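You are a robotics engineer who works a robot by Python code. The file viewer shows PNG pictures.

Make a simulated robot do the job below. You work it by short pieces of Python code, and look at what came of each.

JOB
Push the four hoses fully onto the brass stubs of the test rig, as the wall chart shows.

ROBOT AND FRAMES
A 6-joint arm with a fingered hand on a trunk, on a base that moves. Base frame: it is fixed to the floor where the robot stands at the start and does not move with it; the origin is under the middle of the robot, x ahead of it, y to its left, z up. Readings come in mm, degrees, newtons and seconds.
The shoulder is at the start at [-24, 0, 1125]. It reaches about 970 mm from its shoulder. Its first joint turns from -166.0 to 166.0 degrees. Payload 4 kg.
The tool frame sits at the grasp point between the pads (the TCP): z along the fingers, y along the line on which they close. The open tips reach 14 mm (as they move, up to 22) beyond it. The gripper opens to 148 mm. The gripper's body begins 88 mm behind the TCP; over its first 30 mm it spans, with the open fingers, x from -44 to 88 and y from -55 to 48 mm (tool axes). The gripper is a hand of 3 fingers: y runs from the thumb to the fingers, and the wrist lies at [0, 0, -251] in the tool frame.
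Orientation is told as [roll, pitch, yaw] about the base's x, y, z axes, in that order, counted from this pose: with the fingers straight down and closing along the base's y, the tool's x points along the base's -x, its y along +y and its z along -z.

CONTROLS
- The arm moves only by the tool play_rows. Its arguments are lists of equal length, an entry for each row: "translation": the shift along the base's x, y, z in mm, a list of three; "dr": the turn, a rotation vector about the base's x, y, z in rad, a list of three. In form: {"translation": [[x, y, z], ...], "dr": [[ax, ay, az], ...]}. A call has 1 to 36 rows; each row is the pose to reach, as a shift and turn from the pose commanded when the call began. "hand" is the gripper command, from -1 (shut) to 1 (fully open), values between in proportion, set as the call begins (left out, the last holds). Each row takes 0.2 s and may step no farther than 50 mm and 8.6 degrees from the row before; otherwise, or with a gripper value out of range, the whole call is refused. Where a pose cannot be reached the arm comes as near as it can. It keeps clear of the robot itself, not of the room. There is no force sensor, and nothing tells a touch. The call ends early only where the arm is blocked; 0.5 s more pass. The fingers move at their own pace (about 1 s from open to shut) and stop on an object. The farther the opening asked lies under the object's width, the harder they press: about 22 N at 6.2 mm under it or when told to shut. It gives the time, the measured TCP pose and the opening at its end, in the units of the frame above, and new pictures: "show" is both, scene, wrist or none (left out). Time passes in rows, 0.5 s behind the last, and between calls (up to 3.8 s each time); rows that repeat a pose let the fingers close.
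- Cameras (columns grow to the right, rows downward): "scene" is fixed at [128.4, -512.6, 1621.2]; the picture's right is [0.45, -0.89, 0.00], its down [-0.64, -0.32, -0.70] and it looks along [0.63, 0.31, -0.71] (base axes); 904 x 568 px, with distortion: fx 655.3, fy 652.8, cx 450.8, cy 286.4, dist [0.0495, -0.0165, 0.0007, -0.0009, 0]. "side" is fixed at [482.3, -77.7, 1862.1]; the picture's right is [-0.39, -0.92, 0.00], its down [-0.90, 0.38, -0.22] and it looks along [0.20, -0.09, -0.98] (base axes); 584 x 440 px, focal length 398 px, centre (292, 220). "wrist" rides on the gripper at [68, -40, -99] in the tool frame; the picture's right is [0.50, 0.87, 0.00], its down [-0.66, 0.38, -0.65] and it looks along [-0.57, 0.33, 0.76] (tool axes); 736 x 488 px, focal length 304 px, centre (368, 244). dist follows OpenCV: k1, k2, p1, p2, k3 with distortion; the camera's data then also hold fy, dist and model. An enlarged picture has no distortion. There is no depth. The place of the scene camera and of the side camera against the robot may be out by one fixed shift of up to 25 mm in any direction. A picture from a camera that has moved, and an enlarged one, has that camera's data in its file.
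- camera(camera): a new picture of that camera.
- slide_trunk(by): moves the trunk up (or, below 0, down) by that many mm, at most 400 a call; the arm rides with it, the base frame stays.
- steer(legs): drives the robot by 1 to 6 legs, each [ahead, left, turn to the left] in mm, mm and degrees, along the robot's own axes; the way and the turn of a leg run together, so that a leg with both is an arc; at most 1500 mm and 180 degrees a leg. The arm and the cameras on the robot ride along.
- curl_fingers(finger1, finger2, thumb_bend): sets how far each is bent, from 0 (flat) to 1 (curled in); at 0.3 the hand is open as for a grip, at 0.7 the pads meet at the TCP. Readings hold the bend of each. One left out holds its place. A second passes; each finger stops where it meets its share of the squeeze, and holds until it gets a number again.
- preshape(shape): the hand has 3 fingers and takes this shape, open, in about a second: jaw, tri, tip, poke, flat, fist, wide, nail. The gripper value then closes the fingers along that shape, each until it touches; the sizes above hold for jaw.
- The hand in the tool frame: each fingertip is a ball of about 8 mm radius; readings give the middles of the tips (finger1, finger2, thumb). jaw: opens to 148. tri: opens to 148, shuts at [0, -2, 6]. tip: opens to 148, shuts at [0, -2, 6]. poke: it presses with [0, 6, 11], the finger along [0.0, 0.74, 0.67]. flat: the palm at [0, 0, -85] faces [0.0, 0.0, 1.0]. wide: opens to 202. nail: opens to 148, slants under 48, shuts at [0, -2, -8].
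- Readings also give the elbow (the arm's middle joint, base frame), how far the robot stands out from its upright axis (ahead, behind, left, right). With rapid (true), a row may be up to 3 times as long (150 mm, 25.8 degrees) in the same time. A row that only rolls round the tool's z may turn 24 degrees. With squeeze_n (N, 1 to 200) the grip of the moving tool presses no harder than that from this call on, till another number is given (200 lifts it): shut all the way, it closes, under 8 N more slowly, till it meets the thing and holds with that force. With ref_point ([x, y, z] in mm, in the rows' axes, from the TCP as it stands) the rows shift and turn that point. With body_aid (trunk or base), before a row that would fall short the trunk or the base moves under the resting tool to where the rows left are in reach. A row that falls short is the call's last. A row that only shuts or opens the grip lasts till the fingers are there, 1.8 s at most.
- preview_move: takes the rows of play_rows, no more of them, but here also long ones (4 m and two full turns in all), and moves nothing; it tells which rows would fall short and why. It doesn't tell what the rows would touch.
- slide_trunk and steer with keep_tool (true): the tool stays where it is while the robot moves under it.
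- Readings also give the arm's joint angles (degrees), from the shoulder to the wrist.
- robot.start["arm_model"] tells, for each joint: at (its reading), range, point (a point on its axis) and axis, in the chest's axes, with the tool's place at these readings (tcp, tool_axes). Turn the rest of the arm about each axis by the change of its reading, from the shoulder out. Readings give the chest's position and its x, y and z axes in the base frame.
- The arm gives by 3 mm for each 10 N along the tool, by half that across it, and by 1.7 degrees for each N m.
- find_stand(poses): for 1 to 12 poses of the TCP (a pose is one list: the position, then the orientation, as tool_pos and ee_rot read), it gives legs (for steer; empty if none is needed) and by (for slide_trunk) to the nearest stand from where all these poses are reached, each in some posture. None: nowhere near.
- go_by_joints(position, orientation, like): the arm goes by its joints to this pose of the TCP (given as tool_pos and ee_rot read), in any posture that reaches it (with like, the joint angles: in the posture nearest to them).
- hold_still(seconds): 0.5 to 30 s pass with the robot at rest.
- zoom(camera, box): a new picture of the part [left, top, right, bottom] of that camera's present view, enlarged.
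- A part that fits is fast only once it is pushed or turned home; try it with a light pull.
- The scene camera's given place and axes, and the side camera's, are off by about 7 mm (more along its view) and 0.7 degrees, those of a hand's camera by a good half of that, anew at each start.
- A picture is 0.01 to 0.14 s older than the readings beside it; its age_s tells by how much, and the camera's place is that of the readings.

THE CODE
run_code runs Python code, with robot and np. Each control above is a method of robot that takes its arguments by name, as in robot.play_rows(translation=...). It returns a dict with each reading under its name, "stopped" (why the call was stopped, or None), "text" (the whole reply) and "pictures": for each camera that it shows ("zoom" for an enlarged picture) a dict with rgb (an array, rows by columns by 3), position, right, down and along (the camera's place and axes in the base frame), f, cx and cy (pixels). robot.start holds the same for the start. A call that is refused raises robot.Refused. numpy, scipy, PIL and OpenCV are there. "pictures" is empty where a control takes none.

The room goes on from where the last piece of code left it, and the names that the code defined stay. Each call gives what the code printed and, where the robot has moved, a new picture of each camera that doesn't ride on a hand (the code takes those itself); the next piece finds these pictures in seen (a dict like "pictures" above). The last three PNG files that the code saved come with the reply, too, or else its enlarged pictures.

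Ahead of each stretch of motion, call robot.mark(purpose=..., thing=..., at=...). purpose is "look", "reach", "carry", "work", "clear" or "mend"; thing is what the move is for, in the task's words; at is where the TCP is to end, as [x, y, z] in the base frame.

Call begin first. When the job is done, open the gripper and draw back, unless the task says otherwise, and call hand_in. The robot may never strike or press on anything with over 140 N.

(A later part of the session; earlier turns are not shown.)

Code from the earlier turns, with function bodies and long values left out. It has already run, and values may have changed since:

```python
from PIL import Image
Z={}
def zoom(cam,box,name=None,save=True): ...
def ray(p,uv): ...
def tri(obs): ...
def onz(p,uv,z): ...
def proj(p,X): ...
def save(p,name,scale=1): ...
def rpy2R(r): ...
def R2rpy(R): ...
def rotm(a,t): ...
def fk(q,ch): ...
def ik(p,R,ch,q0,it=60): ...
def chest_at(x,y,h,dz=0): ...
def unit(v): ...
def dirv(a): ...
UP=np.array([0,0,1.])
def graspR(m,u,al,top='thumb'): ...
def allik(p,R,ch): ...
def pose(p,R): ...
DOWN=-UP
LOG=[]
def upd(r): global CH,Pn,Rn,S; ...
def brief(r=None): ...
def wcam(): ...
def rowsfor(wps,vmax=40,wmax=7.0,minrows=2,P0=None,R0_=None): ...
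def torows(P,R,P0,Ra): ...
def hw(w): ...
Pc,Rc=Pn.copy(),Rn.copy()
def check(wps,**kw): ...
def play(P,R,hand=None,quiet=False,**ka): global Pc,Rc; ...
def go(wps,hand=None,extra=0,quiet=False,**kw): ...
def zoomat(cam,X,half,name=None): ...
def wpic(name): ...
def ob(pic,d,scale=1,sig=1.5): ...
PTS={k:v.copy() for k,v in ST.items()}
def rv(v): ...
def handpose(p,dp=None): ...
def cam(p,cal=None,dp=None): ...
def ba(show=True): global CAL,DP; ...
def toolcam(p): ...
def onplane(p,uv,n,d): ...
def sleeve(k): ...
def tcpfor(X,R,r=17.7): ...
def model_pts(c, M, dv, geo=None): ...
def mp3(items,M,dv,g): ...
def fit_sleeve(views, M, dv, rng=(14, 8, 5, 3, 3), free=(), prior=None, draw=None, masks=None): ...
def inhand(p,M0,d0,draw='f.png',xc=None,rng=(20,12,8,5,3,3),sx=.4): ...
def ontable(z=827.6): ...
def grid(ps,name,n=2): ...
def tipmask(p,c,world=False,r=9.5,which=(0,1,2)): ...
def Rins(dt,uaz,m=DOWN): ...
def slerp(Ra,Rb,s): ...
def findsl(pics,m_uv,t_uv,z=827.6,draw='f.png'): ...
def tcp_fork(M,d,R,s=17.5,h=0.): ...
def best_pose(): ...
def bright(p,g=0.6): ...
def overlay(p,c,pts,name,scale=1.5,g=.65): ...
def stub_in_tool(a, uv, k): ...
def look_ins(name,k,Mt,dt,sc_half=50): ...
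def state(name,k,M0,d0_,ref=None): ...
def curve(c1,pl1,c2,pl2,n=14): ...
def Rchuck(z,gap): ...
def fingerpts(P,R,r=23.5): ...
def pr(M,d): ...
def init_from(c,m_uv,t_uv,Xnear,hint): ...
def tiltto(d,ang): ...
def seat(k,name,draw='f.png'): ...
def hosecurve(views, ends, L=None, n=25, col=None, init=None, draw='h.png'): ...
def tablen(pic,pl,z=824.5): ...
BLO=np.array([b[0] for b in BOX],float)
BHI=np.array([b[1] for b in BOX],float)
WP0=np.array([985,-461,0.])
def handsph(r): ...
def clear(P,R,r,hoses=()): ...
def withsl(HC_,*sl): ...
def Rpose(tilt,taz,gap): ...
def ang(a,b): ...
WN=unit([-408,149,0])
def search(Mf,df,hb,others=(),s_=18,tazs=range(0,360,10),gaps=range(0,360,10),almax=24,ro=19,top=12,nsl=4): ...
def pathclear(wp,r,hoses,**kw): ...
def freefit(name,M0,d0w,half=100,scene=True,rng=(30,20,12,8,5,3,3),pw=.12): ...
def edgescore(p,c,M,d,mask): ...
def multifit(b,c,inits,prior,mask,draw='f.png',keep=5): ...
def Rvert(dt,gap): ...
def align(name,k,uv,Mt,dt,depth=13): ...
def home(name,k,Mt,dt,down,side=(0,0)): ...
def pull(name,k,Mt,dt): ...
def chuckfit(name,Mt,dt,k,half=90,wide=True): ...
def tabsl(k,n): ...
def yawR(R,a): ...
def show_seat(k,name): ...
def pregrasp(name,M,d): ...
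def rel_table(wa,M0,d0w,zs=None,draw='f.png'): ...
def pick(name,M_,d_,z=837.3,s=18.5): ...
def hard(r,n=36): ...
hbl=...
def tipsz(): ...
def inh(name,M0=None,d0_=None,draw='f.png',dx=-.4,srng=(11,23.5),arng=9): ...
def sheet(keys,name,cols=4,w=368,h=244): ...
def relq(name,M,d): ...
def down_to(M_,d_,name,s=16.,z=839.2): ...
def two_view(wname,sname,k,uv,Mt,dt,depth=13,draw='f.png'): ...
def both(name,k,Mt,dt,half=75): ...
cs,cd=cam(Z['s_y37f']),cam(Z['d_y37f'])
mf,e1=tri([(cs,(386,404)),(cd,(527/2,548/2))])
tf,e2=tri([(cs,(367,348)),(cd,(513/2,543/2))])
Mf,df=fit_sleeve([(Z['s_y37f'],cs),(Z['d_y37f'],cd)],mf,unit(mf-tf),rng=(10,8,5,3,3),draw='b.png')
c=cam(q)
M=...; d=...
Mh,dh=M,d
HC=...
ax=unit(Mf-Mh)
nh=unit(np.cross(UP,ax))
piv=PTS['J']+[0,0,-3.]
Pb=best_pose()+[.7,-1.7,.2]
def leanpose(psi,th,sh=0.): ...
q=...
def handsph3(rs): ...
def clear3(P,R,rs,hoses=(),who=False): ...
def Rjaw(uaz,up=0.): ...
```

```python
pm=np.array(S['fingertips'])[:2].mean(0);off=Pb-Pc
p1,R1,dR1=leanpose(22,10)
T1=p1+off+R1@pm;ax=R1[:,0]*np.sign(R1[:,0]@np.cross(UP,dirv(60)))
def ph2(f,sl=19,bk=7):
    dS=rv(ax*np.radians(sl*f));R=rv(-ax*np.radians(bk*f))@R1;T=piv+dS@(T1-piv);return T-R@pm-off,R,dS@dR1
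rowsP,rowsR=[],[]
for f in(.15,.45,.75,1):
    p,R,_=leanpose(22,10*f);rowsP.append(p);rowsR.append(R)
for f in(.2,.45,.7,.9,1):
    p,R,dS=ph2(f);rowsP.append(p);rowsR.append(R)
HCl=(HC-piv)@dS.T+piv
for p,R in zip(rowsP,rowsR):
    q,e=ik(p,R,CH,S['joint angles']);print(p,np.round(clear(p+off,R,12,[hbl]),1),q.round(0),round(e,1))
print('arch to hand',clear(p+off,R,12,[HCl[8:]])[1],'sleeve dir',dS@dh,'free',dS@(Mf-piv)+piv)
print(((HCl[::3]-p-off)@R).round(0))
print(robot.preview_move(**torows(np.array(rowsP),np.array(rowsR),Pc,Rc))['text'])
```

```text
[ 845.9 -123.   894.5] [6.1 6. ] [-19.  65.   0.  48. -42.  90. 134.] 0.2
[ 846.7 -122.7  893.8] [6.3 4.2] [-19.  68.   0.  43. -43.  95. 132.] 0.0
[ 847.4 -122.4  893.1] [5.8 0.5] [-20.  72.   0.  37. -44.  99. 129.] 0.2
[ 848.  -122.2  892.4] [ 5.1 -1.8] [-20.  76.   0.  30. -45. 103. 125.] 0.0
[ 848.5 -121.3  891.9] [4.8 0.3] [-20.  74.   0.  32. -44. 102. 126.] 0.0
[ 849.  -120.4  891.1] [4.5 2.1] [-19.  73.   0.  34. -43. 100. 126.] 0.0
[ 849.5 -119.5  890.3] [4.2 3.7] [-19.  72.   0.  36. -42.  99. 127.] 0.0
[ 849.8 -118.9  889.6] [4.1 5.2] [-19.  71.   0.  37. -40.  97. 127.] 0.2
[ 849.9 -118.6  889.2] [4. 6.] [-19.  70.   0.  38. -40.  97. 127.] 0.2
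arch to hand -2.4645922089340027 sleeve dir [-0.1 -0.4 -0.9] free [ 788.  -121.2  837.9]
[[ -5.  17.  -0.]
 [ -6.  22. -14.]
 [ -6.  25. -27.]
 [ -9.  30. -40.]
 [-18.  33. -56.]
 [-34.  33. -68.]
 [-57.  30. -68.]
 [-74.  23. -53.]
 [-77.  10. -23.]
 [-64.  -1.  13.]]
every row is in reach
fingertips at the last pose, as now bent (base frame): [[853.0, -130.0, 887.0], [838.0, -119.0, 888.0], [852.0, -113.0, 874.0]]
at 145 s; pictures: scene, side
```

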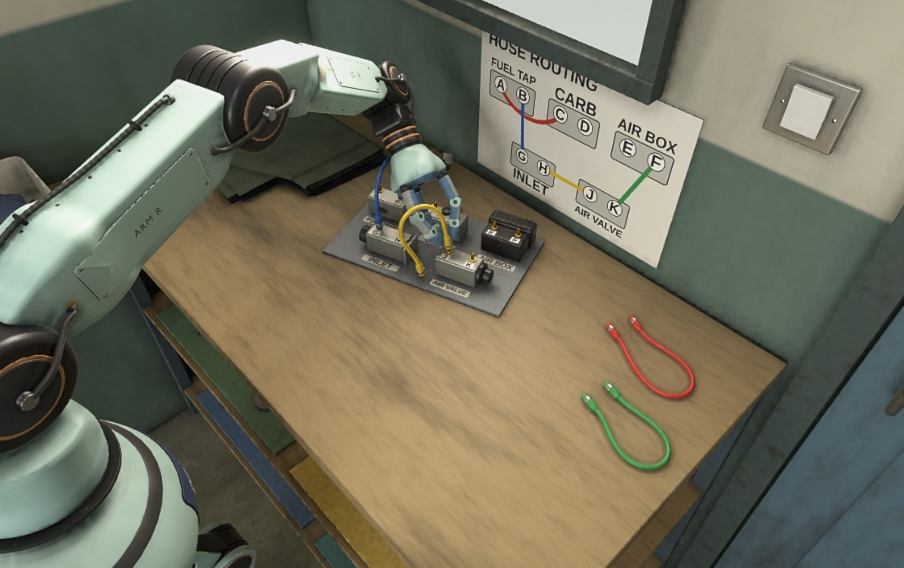

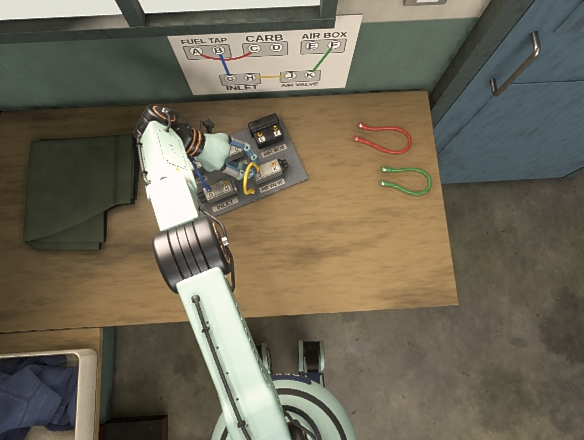

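```python
def archstate(name,k,Mh,dh,Mf,df):
    a=zoomat('scene',PTS[k]+[-20,0,20],90,'s_'+name+'f');b=zoomat('side',PTS[k]+[-20,0,20],90,'d_'+name+'f')
    q=zoomat('scene',PTS[k],40,'s_'+name+'s');c=cam(q);w=zoomat('wrist',Pn+Rn@[0,0,12],100,'w'+name)
    M,d=fit_sleeve([(q,c)],Mh,dh,rng=(20,14,10,8,5,3,3),prior=lambda M,d:[((M-PTS[k])@unit(np.r_[c['along'][:2],0]))/.05],draw='b.png');print('held',M-PTS[k],d.round(3).tolist())
    M2,d2=fit_sleeve([(a,cam(a)),(b,cam(b))],Mf,df,rng=(24,16,10,8,5,3,3),draw='c.png');print('free',M2,d2.round(2).tolist())
    rs=lambda p,wh:np.array(Image.fromarray(np.array(p['rgb']).astype(np.uint8)).resize(wh,Image.LANCZOS))
    Image.fromarray(np.vstack([np.hstack([rs(a,(773,488)),rs(b,(648,488))]),np.hstack([rs(bright(w,.8),(736,488)),rs(q,(773,488))[:,44:729]])])).save('a.png')
    return M,d,M2,d2
Mh2,dh2,Mf2,df2=archstate('y38','J',Mh,dh,Mf,df)
```

```text
fit inliers 76/83 {}
held [ 0.1 -0.1 -3.2] [0.204, -0.046, -0.978]
fit inliers 161/177 {}
free [ 803.2 -105.3  831.6] [0.18, -0.14, -0.97]
at 145 s; pictures: b.png, c.png, a.png
```

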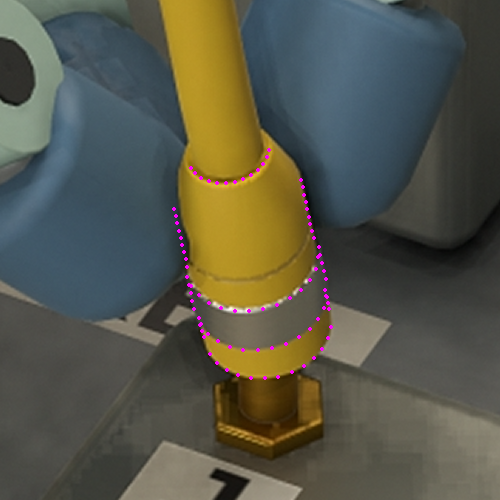

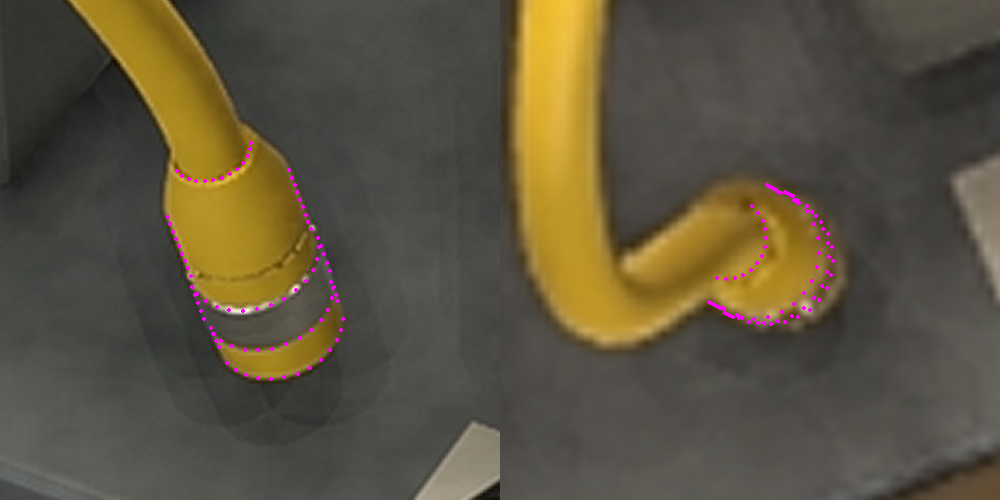

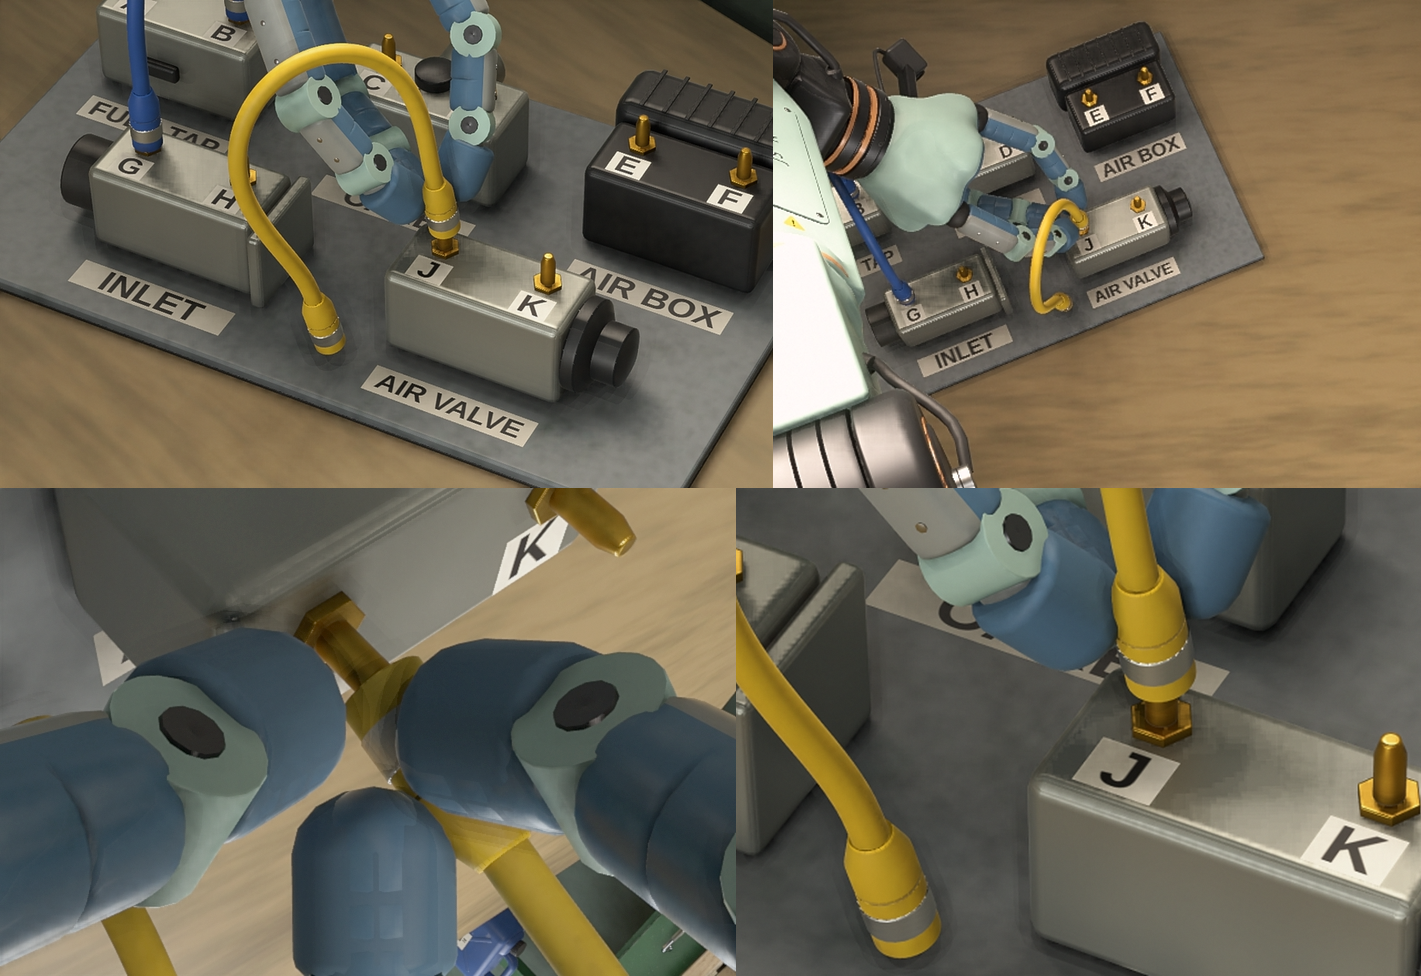

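```python
rowsP,rowsR=[],[]
for f in(.06,.18,.36,.58,.8,1):
    p,R,_=leanpose(20,10*f);rowsP.append(p);rowsR.append(R)
p1,R1,dR1=leanpose(20,10);T1=p1+off+R1@pm;ax=R1[:,0]*np.sign(R1[:,0]@np.cross(UP,dirv(60)))
for f in(.15,.35,.6,.85,1):
    p,R,dS=ph2(f);rowsP.append(p);rowsR.append(R)
robot.mark(purpose='work',thing='yellow hose on stub J',at=[float(x) for x in p])
play(rowsP,rowsR)
Mh3,dh3,Mf3,df3=archstate('y39','J',Mh,dS@dh,dS@(Mf-piv)+piv,dS@df)
```

```text
t 147.3 stop None pos [849.8, -119.8, 887.9] rot [47.8, -4.5, 148.5] w 6.4 bend [0.69, 0.69, 0.66] 
 tips [[7.6, 4.3, 6.1], [-9.7, 0.0, 7.1], [0.2, -15.6, 5.6]] q [-18.7, 70.5, 0.0, 37.3, -39.7, 96.7, 126.6] base [276.1, 26.4, -19.0]
 meas-cmd [-0.2 -1.1 -1.4] [ 0.  -0.   0.3] fk-cmd [ 0.9  0.3 -0.6]
fit inliers 28/44 {}
held [-0.8  1.6 -6. ] [-0.231, -0.331, -0.915]
fit inliers 40/55 {}
free [ 793.2 -119.4  837.7] [-0.12, -0.3, -0.95]
at 148 s; pictures: scene, side, b.png, c.png, a.png
```

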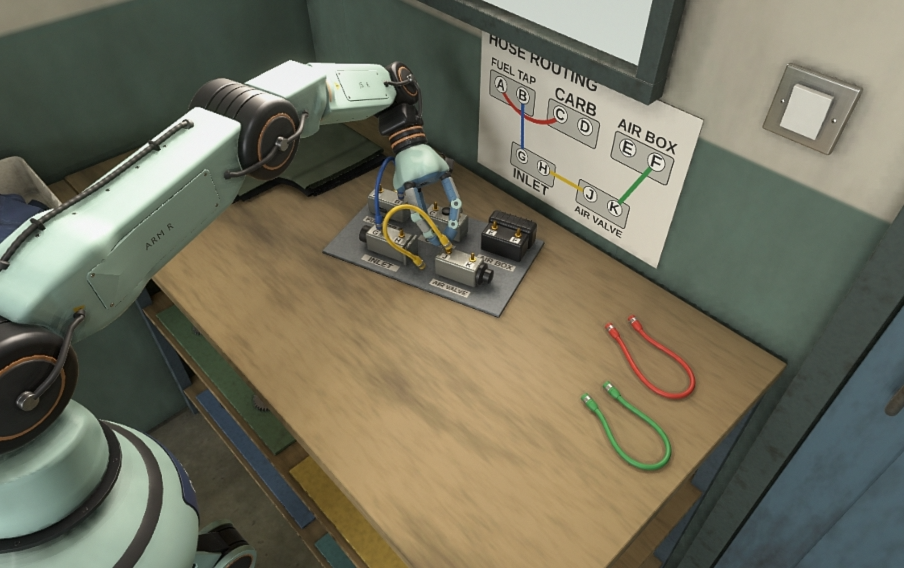

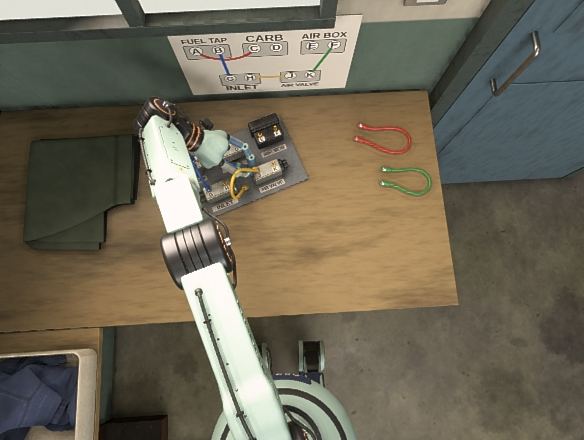

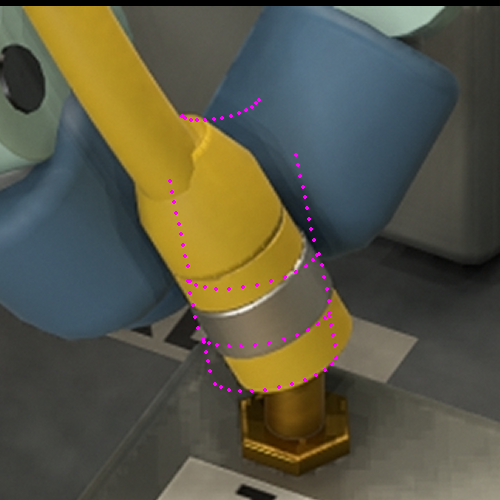

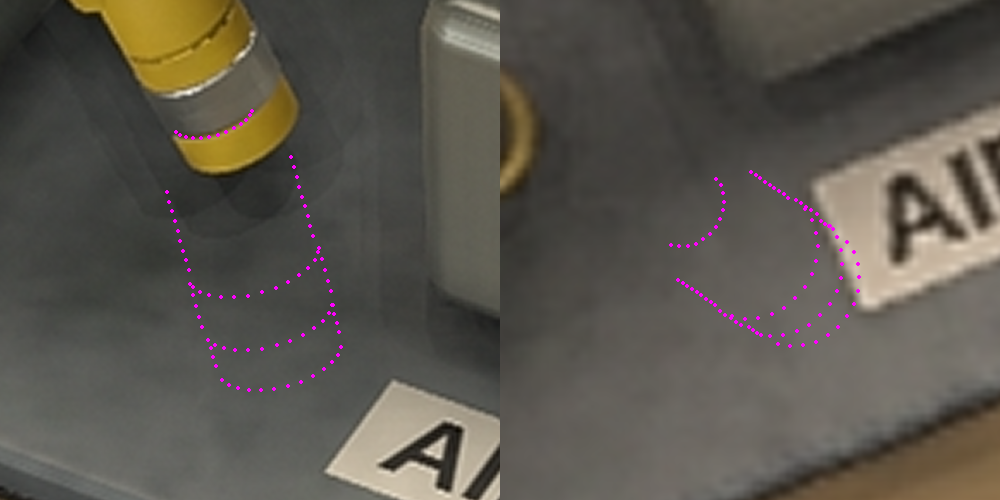

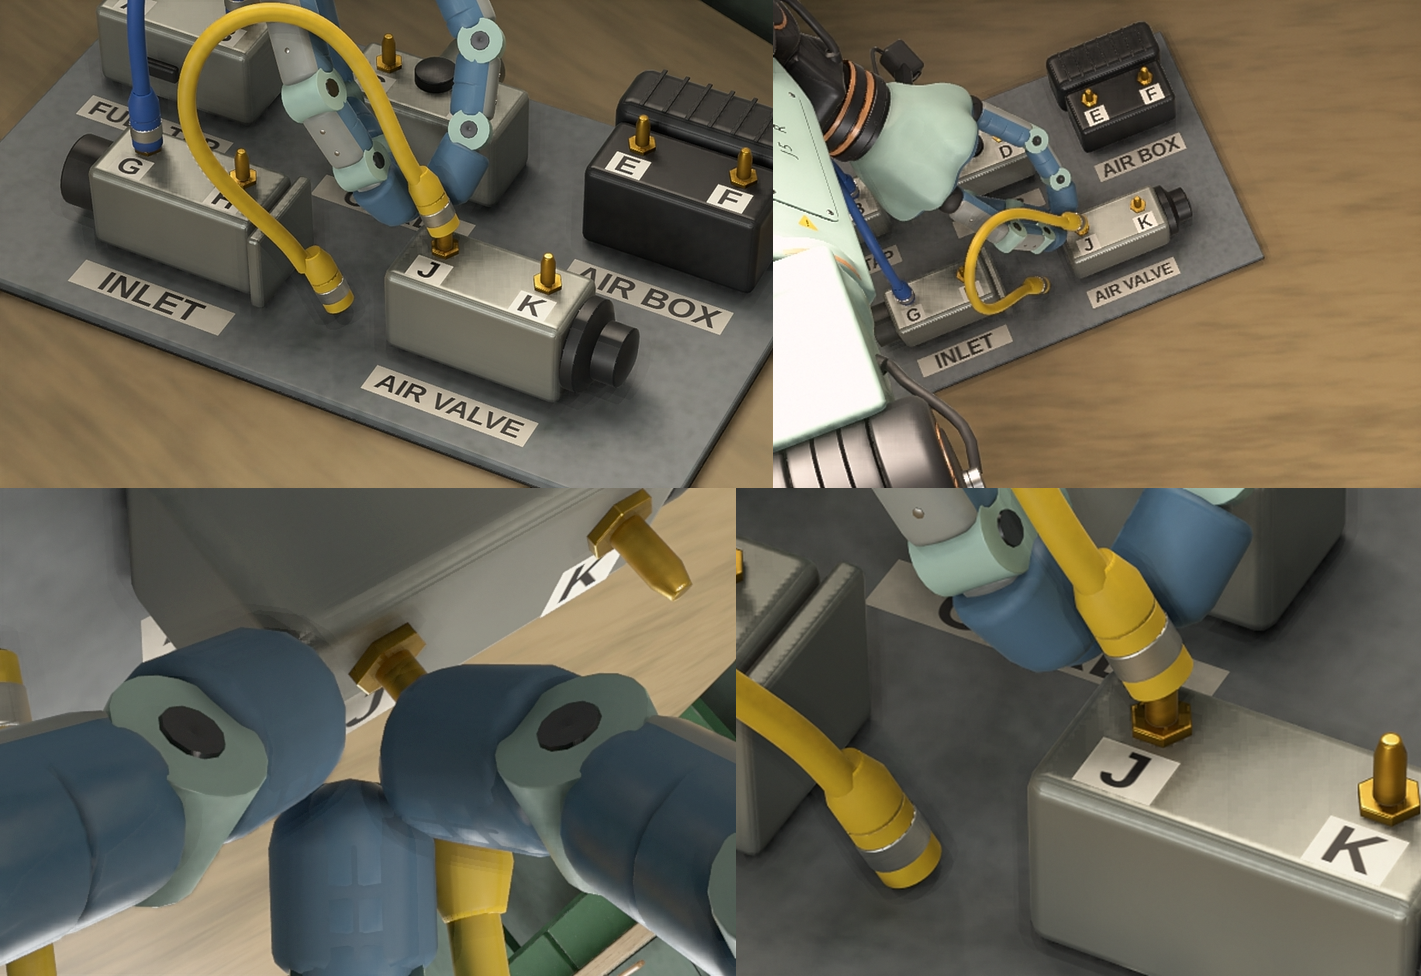

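```python
save(Z['s_y39f'],'a.png');save(Z['d_y39f'],'c.png',2);save(Z['s_y39s'],'b.png')
r=robot.hold_still if False else None
```

```text
at 148 s; pictures: a.png, c.png, b.png
```

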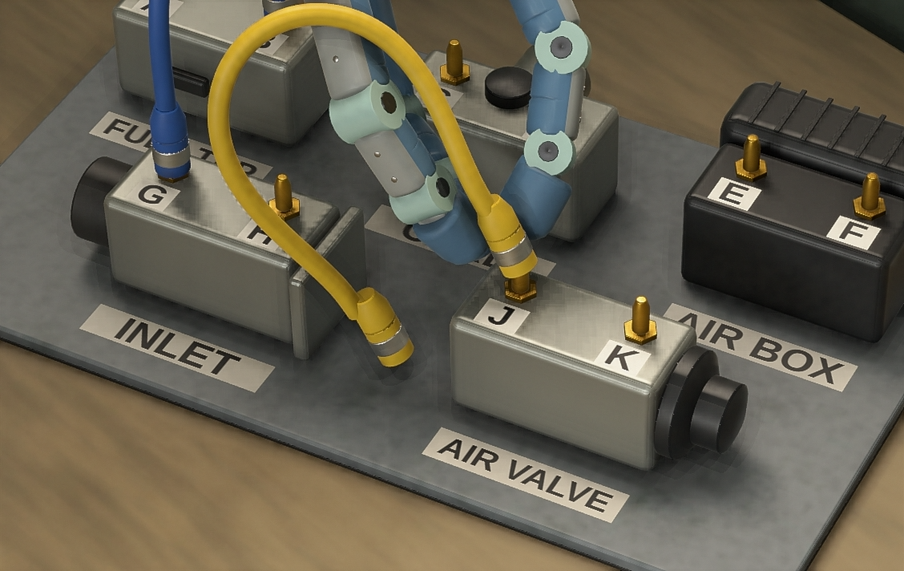

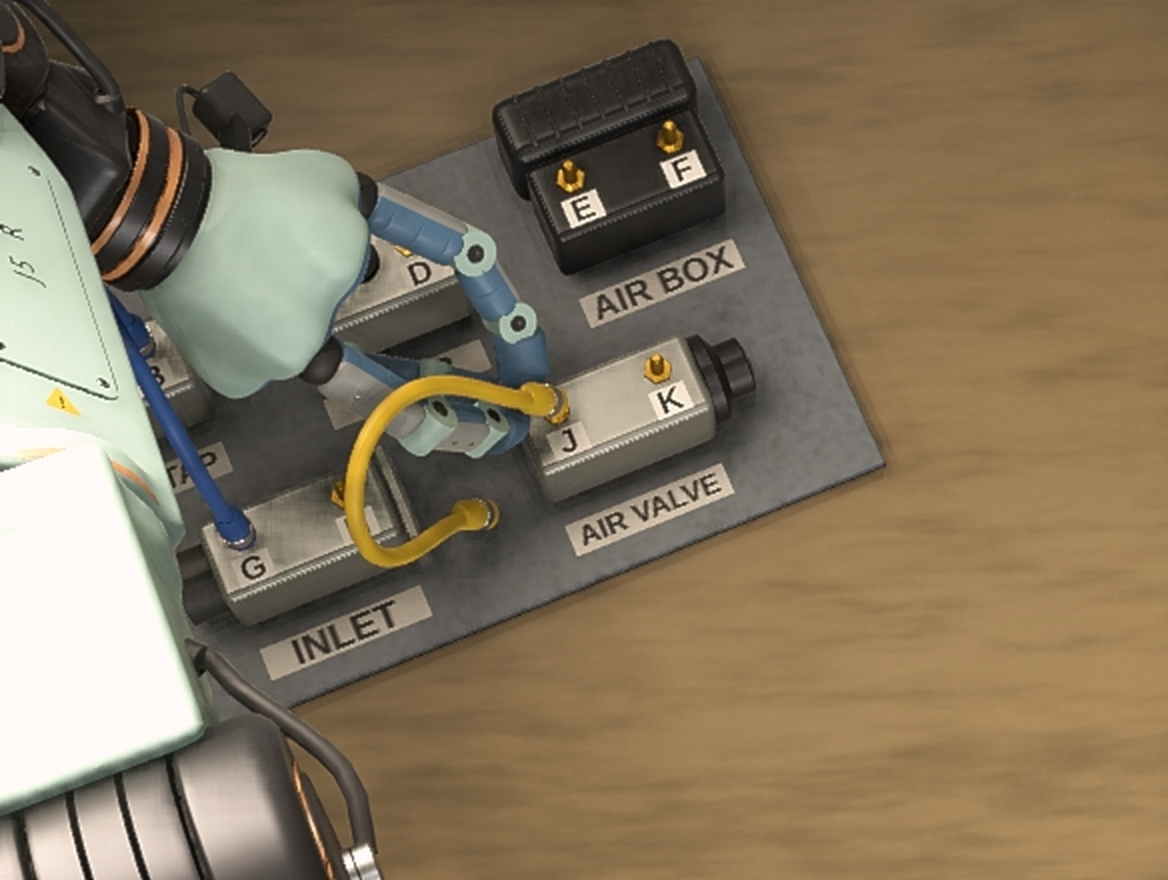

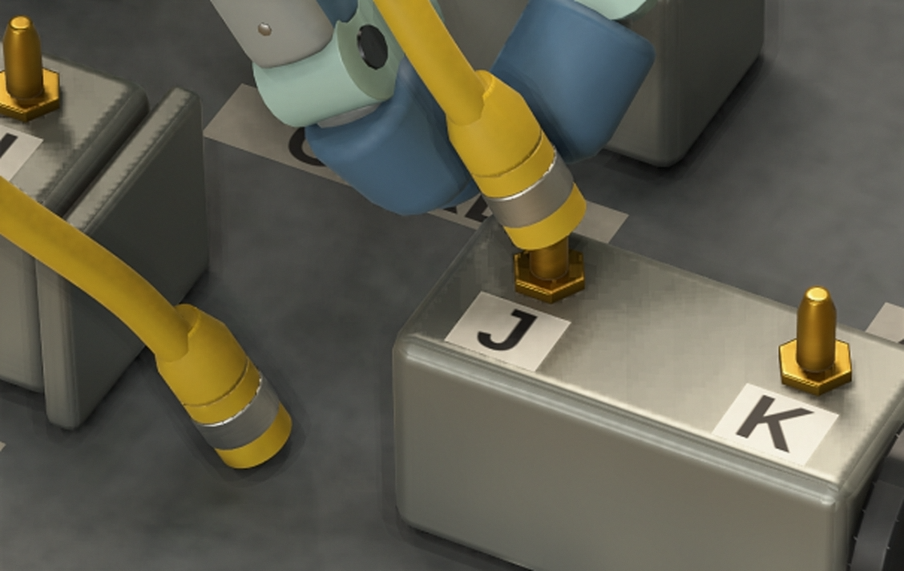

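```python
def shots(name,k,off=(-20,10,20)):
    a=zoomat('scene',PTS[k]+off,90,'s_'+name+'f');b=zoomat('side',PTS[k]+off,90,'d_'+name+'f')
    q=zoomat('scene',PTS[k],40,'s_'+name+'s');w=zoomat('wrist',Pn+Rn@[0,0,12],100,'w'+name)
    save(a,'a.png');save(b,'c.png',2)
    qq=dict(q);qq['rgb']=np.array(Image.fromarray(np.array(q['rgb']).astype(np.uint8)).resize((773,488),Image.LANCZOS));grid([bright(w,.8),qq],'b.png')
shots('y40','J')
```

```text
at 149 s; pictures: a.png, c.png, b.png
```

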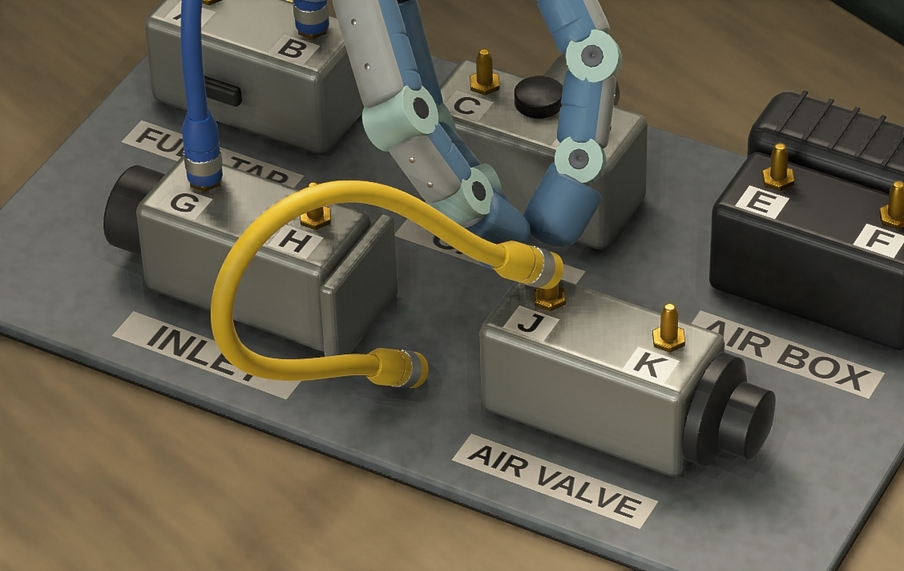

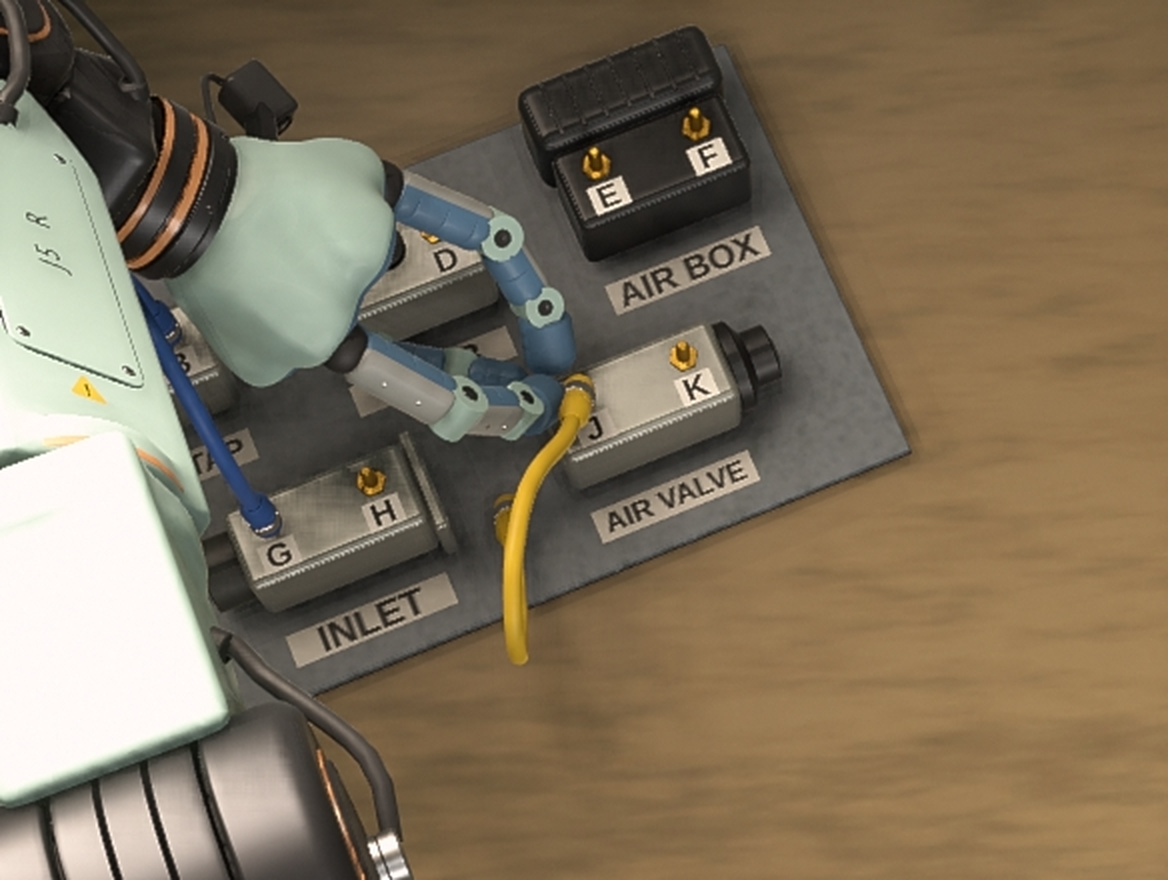

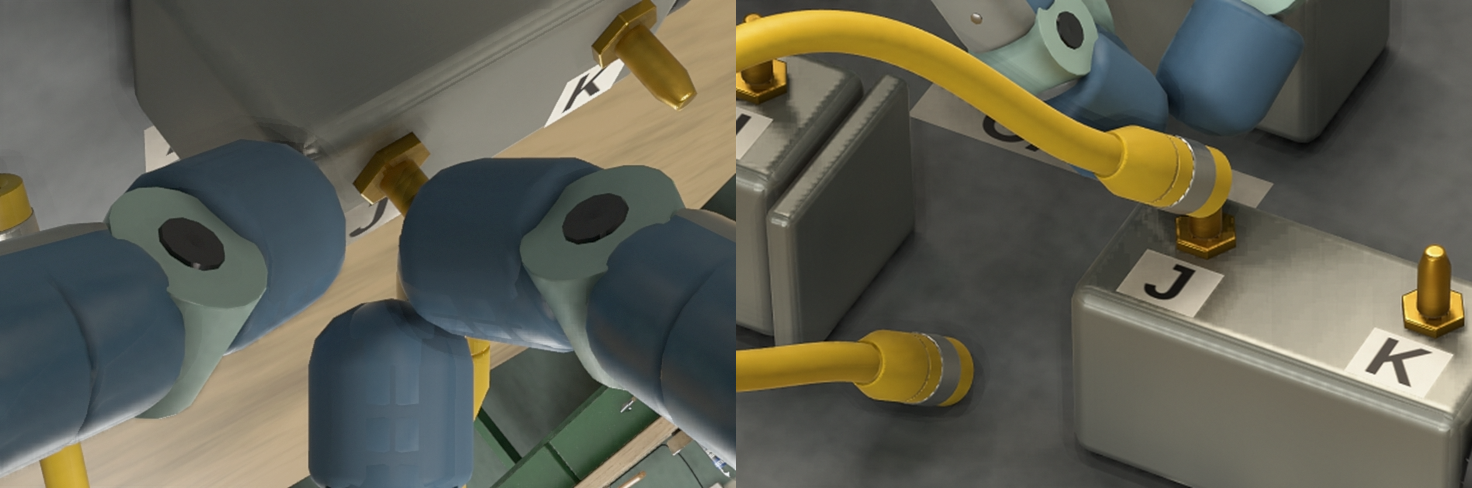

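```python
old=Z['s_y40f']['rgb'].copy();shots('y40','J');print('change',np.abs(np.array(old,float)-Z['s_y40f']['rgb']).mean())
cs,cd=cam(Z['s_y40f']),cam(Z['d_y40f'])
mh,e1=tri([(cs,(553,270)),(cd,(581/2,385/2))]);th,e2=tri([(cs,(503,258)),(cd,(571/2,422/2))]);print(mh-PTS['J'],e1,th,e2)
Mh,dh=fit_sleeve([(Z['s_y40s'],cam(Z['s_y40s'])),(Z['d_y40f'],cd)],PTS['J']+[0,0,-3],unit(PTS['J']+[0,0,-3]-th),rng=(14,10,8,5,3,3),prior=lambda M,d:[((M-PTS['J'])@unit(np.r_[cs['along'][:2],0]))/.5],draw='a.png');print('held',Mh-PTS['J'],dh.round(3).tolist(),'lean %.0f az %.0f'%(ang(dh,DOWN),np.degrees(np.arctan2(-dh[1],-dh[0]))))
mf,e1=tri([(cs,(418,370)),(cd,(507/2,505/2))]);tf,e2=tri([(cs,(374,366)),(cd,(510/2,545/2))]);print(mf,e1,tf,e2)
Mf,df=fit_sleeve([(Z['s_y40f'],cs)],mf,unit(mf-tf),rng=(10,8,5,3,3),prior=lambda M,d:[(M[2]-830)/.3],draw='b.png');print('free',Mf,df.round(2).tolist())
init=np.array([Mh-37*dh,[805,-120,912],[775,-103,925],[745,-90,905],[738,-85,870],[765,-84,845],Mf-37*df])
HC=hosecurve([(cs,[(480,250),(450,232),(420,212),(380,195),(335,190),(290,205),(250,240),(225,285),(222,325),(240,357),(280,369),(330,367)]),(cd,np.array([(560,440),(535,475),(520,515),(513,570),(514,620),(518,655)])/2)],(Mh-27*dh,dh,Mf-27*df,df),L=228,init=init)
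print(HC.round(0).astype(int).tolist())
overlay(Z['s_y40f'],cs,[(HC,'magenta')],'c.png',1,1)
```

```text
change 0.8003224948209683
[ 1.6 -0.6 -3.1] [0.0, 0.0] [ 822.1 -128.6  893.5] [0.6, 0.6]
fit inliers 163/181 {}
held [-0.2  0.  -2.2] [0.684, -0.332, -0.649] lean 49 az 154
[822.6 -94.5 827.5] [0.5, 0.5] [800.8 -89.6 845.6] [1.1, 1.1]
fit inliers 88/93 {}
free [820.  -94.6 830. ] [0.75, -0.18, -0.64]
len 228 cost 1.7
[[820, -129, 897], [816, -126, 901], [812, -123, 906], [809, -119, 911], [805, -115, 917], [800, -111, 924], [795, -107, 930], [789, -103, 936], [782, -98, 941], [776, -94, 945], [769, -90, 946], [763, -86, 944], [757, -82, 941], [752, -78, 935], [747, -76, 929], [744, -74, 923], [741, -73, 918], [740, -74, 912], [740, -74, 907], [740, -75, 902], [742, -76, 897], [744, -77, 892], [748, -77, 887], [752, -77, 882], [758, -78, 877], [765, -80, 871], [772, -82, 866], [781, -84, 860], [789, -87, 855], [796, -89, 851]]
at 149 s; pictures: a.png, b.png, c.png
```

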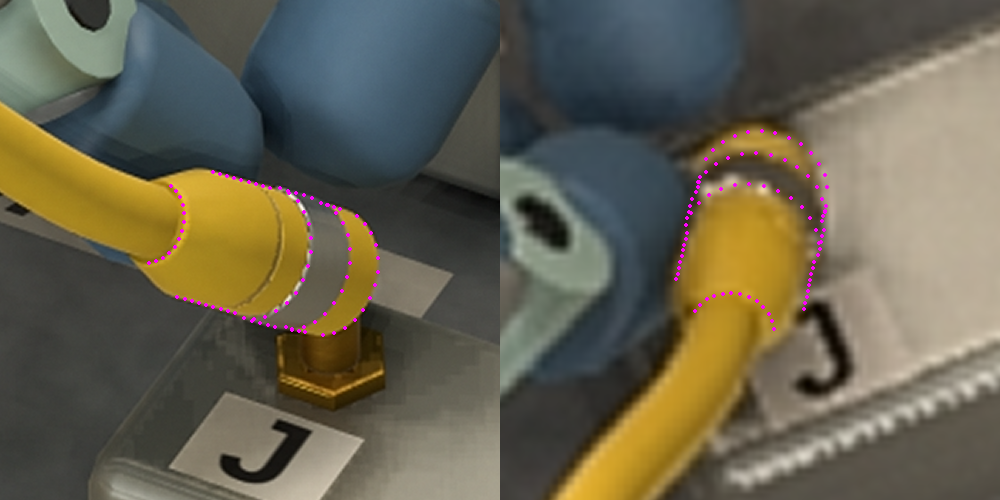

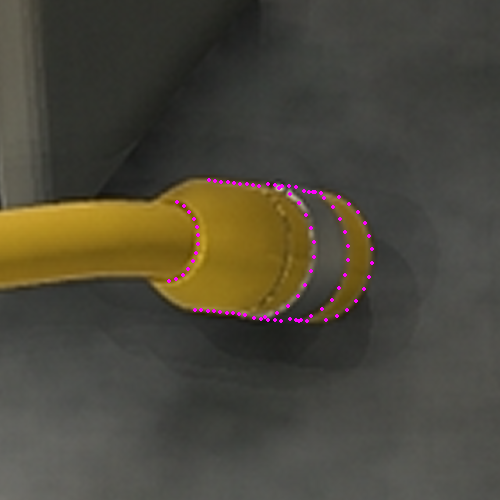

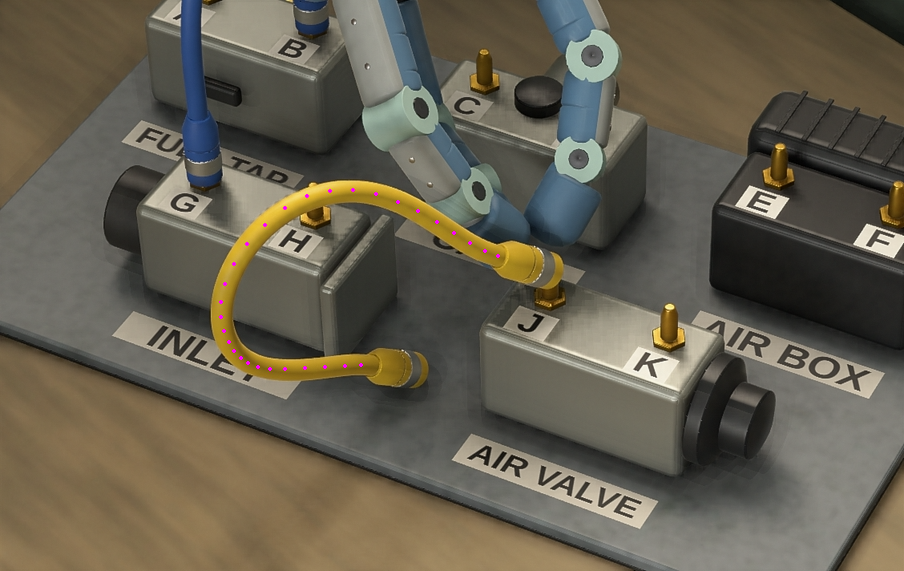

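```python
hy=np.vstack([np.c_[HC[::-1],np.full(len(HC),3.6)]]);hyb=withsl(HC,(Mf,df),(Mh,dh))
search(Mh,dh,hyb,others=[hbl],s_=17,tazs=range(110,201,10),gaps=range(110,211,10),ro=21,top=10)
```

```text
(3.1, 42, 170, 110, 14, [4.6, 3.4, 76.2], [5.5, 2.5, 80.4])
(3.1, 42, 170, 120, 14, [4.9, 3.7, 72.1], [5.8, 2.5, 76.0])
(3.0, 42, 170, 210, 14, [4.4, 3.7, 78.7], [5.4, 2.3, 82.5])
(2.9, 42, 170, 130, 14, [5.4, 4.4, 68.0], [6.3, 2.2, 72.5])
(2.9, 46, 170, 190, 12, [4.1, 2.4, 93.2], [5.4, 2.4, 95.3])
(2.8, 38, 170, 130, 16, [6.8, 5.5, 67.6], [5.9, 2.3, 72.1])
(2.7, 34, 160, 150, 16, [10.4, 3.7, 61.6], [7.0, 2.3, 66.3])
(2.7, 42, 170, 200, 14, [4.3, 4.6, 85.6], [5.3, 2.1, 88.5])
(2.6, 34, 160, 140, 16, [9.7, 4.9, 59.9], [6.6, 2.2, 64.8])
(2.6, 38, 170, 120, 16, [6.5, 5.6, 71.6], [5.5, 2.2, 75.5])
at 149 s; pictures: none, as the robot has not moved
```

```python
Rk=Rpose(33,159,148);pk=Mh-17*dh-Rk@[0,0,6];print(pk,R2rpy(Rk),ang(Rk[:,2],dh))
pre=pk+Rk@[0,-19,-10]
wp=[(Pc+[3,0,14],slerp(Rc,Rk,.12)),(np.array([846,-132,916.]),slerp(Rc,Rk,.6)),(pre,Rk)]
print(pre);check(wp,vmax=16,wmax=7.5);pathclear(wp,10,[hbl,hyb],vmax=16,wmax=7.5)
print([np.round(clear(pre+(pk-pre)*f,Rk,21,[hbl,hyb]),1).tolist() for f in np.linspace(0,1,6)])
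```

```text
[ 823.5 -130.9  895.1] [-32.3  -7.1  58. ] 16.79618003389943
[ 831.4 -138.5  913.6]
rows 18 min [-18.3  29.4  38.2 -38.4  -4.  128.6   0. ] max [ -2.3  69.4 112.4  55.1  96.1 172.  179.1] end [ -3.4  29.4 112.4  55.1  -4.  142.3   0.2] maxstep [  1.3   3.5   5.3  83.8   7.8  29.7 178.9]
[[ 7 12 16 18 20 21 21 21 21 20 20 20 19 19 18 18 17 17]
 [ 9 18 29 39 47 55 63 71 73 74 74 74 74 75 75 74 74 74]
 [ 3  5  8 10 10 10 10 10 10  9  9  9  8  7  6  5  4  4]]
[[18.9, 68.3, 6.7], [17.0, 66.4, 4.8], [15.8, 64.6, 3.7], [15.2, 63.1, 3.6], [13.3, 61.7, 4.4], [10.7, 60.6, 4.6]]
at 149 s; pictures: none, as the robot has not moved
```

```python
def Rp2(tilt,taz,gap,roll=0): return Rpose(tilt,taz,gap)@rotm([0,0,1],np.radians(roll))
for roll in(0,120,-120):
    R=Rp2(33,150,148,roll);print('roll',roll,'y az %.0f'%np.degrees(np.arctan2(R[1,1],R[0,1])))
res=[]
for tilt in range(28,47,3):
  for taz in range(125,186,5):
    for gap in range(120,181,10):
        R=Rp2(tilt,taz,gap,-120);al=ang(R[:,2],dh)
        if al>21:continue
        P=Mh-17*dh-R@[0,0,6];c1=clear(P,R,21,[hbl,hyb]);c2=clear(P,R,12,[hbl,hyb[:-4]])
        if min(c1+c2)<0.5:continue
        q,e=ik(P,R,CH,[-5,32,0,108,-70,20,150])
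        res.append((tilt,taz,gap,round(al),np.round(c1,0).tolist(),np.round(c2,0).tolist(),q.round(0).tolist(),round(e)))
for x in sorted(res,key=lambda x:-x[6][5])[:25]:print(x)
```

```text
roll 0 y az 147
roll 120 y az 32
roll -120 y az -96
(37, 130, 150, 21, [8.0, 18.0, 1.0], [7.0, 18.0, 1.0], [-13.0, 34.0, 0.0, 110.0, -91.0, 26.0, 163.0], 0)
(37, 130, 170, 21, [5.0, 1.0, 1.0], [6.0, 1.0, 1.0], [-13.0, 34.0, 0.0, 110.0, -91.0, 26.0, 142.0], 0)
(34, 135, 120, 20, [11.0, 53.0, 2.0], [6.0, 55.0, 1.0], [-11.0, 33.0, 0.0, 110.0, -88.0, 21.0, 172.0], 87)
(34, 135, 130, 20, [13.0, 50.0, 2.0], [6.0, 54.0, 1.0], [-11.0, 33.0, 0.0, 110.0, -88.0, 21.0, 172.0], 46)
(34, 135, 140, 20, [11.0, 46.0, 3.0], [7.0, 46.0, 1.0], [-11.0, 33.0, 0.0, 110.0, -88.0, 21.0, 172.0], 5)
(34, 135, 150, 20, [10.0, 30.0, 2.0], [7.0, 30.0, 1.0], [-11.0, 33.0, 0.0, 110.0, -88.0, 21.0, 162.0], 0)
(34, 135, 160, 20, [8.0, 19.0, 2.0], [6.0, 19.0, 1.0], [-11.0, 33.0, 0.0, 110.0, -88.0, 21.0, 150.0], 0)
(34, 135, 170, 20, [7.0, 12.0, 2.0], [6.0, 12.0, 2.0], [-11.0, 33.0, 0.0, 110.0, -88.0, 21.0, 139.0], 0)
(34, 135, 180, 20, [6.0, 9.0, 2.0], [5.0, 9.0, 2.0], [-11.0, 33.0, 0.0, 110.0, -88.0, 21.0, 129.0], 0)
(34, 140, 120, 18, [11.0, 56.0, 1.0], [6.0, 58.0, 1.0], [-10.0, 32.0, 0.0, 112.0, -96.0, 18.0, 172.0], 115)
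(34, 140, 130, 18, [12.0, 52.0, 1.0], [6.0, 56.0, 1.0], [-10.0, 32.0, 0.0, 112.0, -96.0, 18.0, 172.0], 75)
(34, 140, 140, 18, [12.0, 52.0, 1.0], [7.0, 53.0, 1.0], [-10.0, 32.0, 0.0, 112.0, -96.0, 18.0, 172.0], 34)
(34, 140, 150, 18, [11.0, 37.0, 1.0], [7.0, 37.0, 1.0], [-10.0, 32.0, 0.0, 112.0, -96.0, 18.0, 170.0], 0)
(34, 140, 160, 18, [9.0, 26.0, 3.0], [7.0, 26.0, 2.0], [-10.0, 32.0, 0.0, 112.0, -96.0, 18.0, 158.0], 0)
(34, 140, 170, 18, [7.0, 19.0, 1.0], [6.0, 19.0, 1.0], [-10.0, 32.0, 0.0, 112.0, -96.0, 18.0, 147.0], 0)
(34, 140, 180, 18, [6.0, 16.0, 1.0], [6.0, 16.0, 1.0], [-10.0, 32.0, 0.0, 112.0, -96.0, 18.0, 137.0], 0)
(31, 140, 120, 21, [11.0, 57.0, 4.0], [6.0, 60.0, 1.0], [-9.0, 32.0, 0.0, 110.0, -80.0, 16.0, 172.0], 58)
(31, 140, 130, 21, [12.0, 53.0, 4.0], [7.0, 57.0, 1.0], [-9.0, 32.0, 0.0, 110.0, -80.0, 16.0, 172.0], 19)
(31, 140, 140, 21, [11.0, 53.0, 4.0], [7.0, 56.0, 1.0], [-9.0, 32.0, 0.0, 110.0, -81.0, 16.0, 166.0], 0)
(31, 140, 150, 21, [11.0, 41.0, 4.0], [6.0, 41.0, 1.0], [-9.0, 32.0, 0.0, 110.0, -81.0, 16.0, 154.0], 0)
(31, 140, 160, 21, [10.0, 29.0, 5.0], [6.0, 29.0, 2.0], [-9.0, 32.0, 0.0, 110.0, -81.0, 16.0, 143.0], 0)
(31, 140, 170, 21, [8.0, 22.0, 4.0], [6.0, 22.0, 2.0], [-9.0, 32.0, 0.0, 110.0, -81.0, 16.0, 132.0], 0)
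(31, 140, 180, 21, [7.0, 18.0, 3.0], [5.0, 18.0, 2.0], [-9.0, 32.0, 0.0, 110.0, -81.0, 16.0, 122.0], 0)
(34, 145, 120, 17, [10.0, 58.0, 1.0], [7.0, 62.0, 1.0], [-8.0, 32.0, 0.0, 113.0, -104.0, 15.0, 172.0], 147)
(34, 145, 130, 17, [11.0, 54.0, 2.0], [7.0, 59.0, 1.0], [-8.0, 32.0, 0.0, 113.0, -105.0, 15.0, 172.0], 108)
at 149 s; pictures: none, as the robot has not moved
```

```python
Rk=Rp2(32,141,158,-120);pk=Mh-17*dh-Rk@[0,0,6];print(pk,R2rpy(Rk),ang(Rk[:,2],dh))
g=dirv(210);pre=pk+Rk@(-19*g+[0,0,-10])
wp=[(Pc+[2,0,13],slerp(Rc,Rk,.15)),(np.array([843,-130,912.]),slerp(Rc,Rk,.65)),(pre,Rk)]
print(pre);check(wp,vmax=16,wmax=7.5);pathclear(wp,10,[hbl,hyb],vmax=16,wmax=7.5)
print([np.round(clear(pre+(pk-pre)*f,Rk,21,[hbl,hyb]),1).tolist() for f in np.linspace(0,1,6)])
Ru=Rp2(20,345,165,-120);pu=PTS['J']+[0,0,14]-Ru@[0,0,6];print(ik(pu,Ru,CH,[-5,50,0,70,0,60,60]),clear(pu-[0,0,10],Ru,11,[hbl]))
```

```text
[ 824.1 -130.   895.2] [  25.5   20.  -164.6] 19.403686104233383
[ 835.8 -131.2  913.1]
rows 10 min [-19.   31.   43.4 -75.5  16.5 127.4   0. ] max [ -9.2  66.9 108.4 -39.8  92.7 139.7   0.1] end [ -9.2  31.  108.4 -75.5  16.5 139.7   0. ] maxstep [ 2.2  6.7 11.7  7.2 10.5  3.9  0. ]
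[[ 9 14 16 16 15 14 15 16 16 16]
 [ 7  9 15 22 30 31 31 35 40 42]
 [ 3  6  7  6  6  5  5  5  4  4]]
[[18.7, 42.4, 6.5], [16.6, 39.7, 4.5], [15.1, 37.3, 3.4], [14.3, 35.1, 3.2], [13.0, 33.1, 4.1], [10.1, 31.4, 3.9]]
(array([-2.7, 60.1,  0. , 44.7, -0.8, 87.7, 58.9]), np.float64(0.009976509175135541)) [np.float64(-2.011234801757446), np.float64(73.94727886082954)]
at 149 s; pictures: none, as the robot has not moved
```

```python
robot.mark(purpose='reach',thing='yellow hose sleeve on stub J',at=[float(x) for x in pk])
go(wp,vmax=14,wmax=6.5)
shots('y41','J')
```

```text
t 151.5 stop None pos [837.0, -131.4, 912.4] rot [25.6, 20.2, -164.6] w 6.9 bend [0.69, 0.69, 0.66] 
 tips [[8.6, 5.2, 5.2], [-8.6, 5.5, 4.2], [0.2, -15.6, 5.6]] q [-9.2, 31.1, 0.0, 108.4, -76.2, 16.4, 140.4] base [276.1, 26.4, -19.0]
 meas-cmd [ 1.2 -0.2 -0.7] [-0.  -0.2 -0. ] fk-cmd [ 0.6  0.7 -0.1]
at 151 s; pictures: scene, side, a.png, c.png, b.png
```

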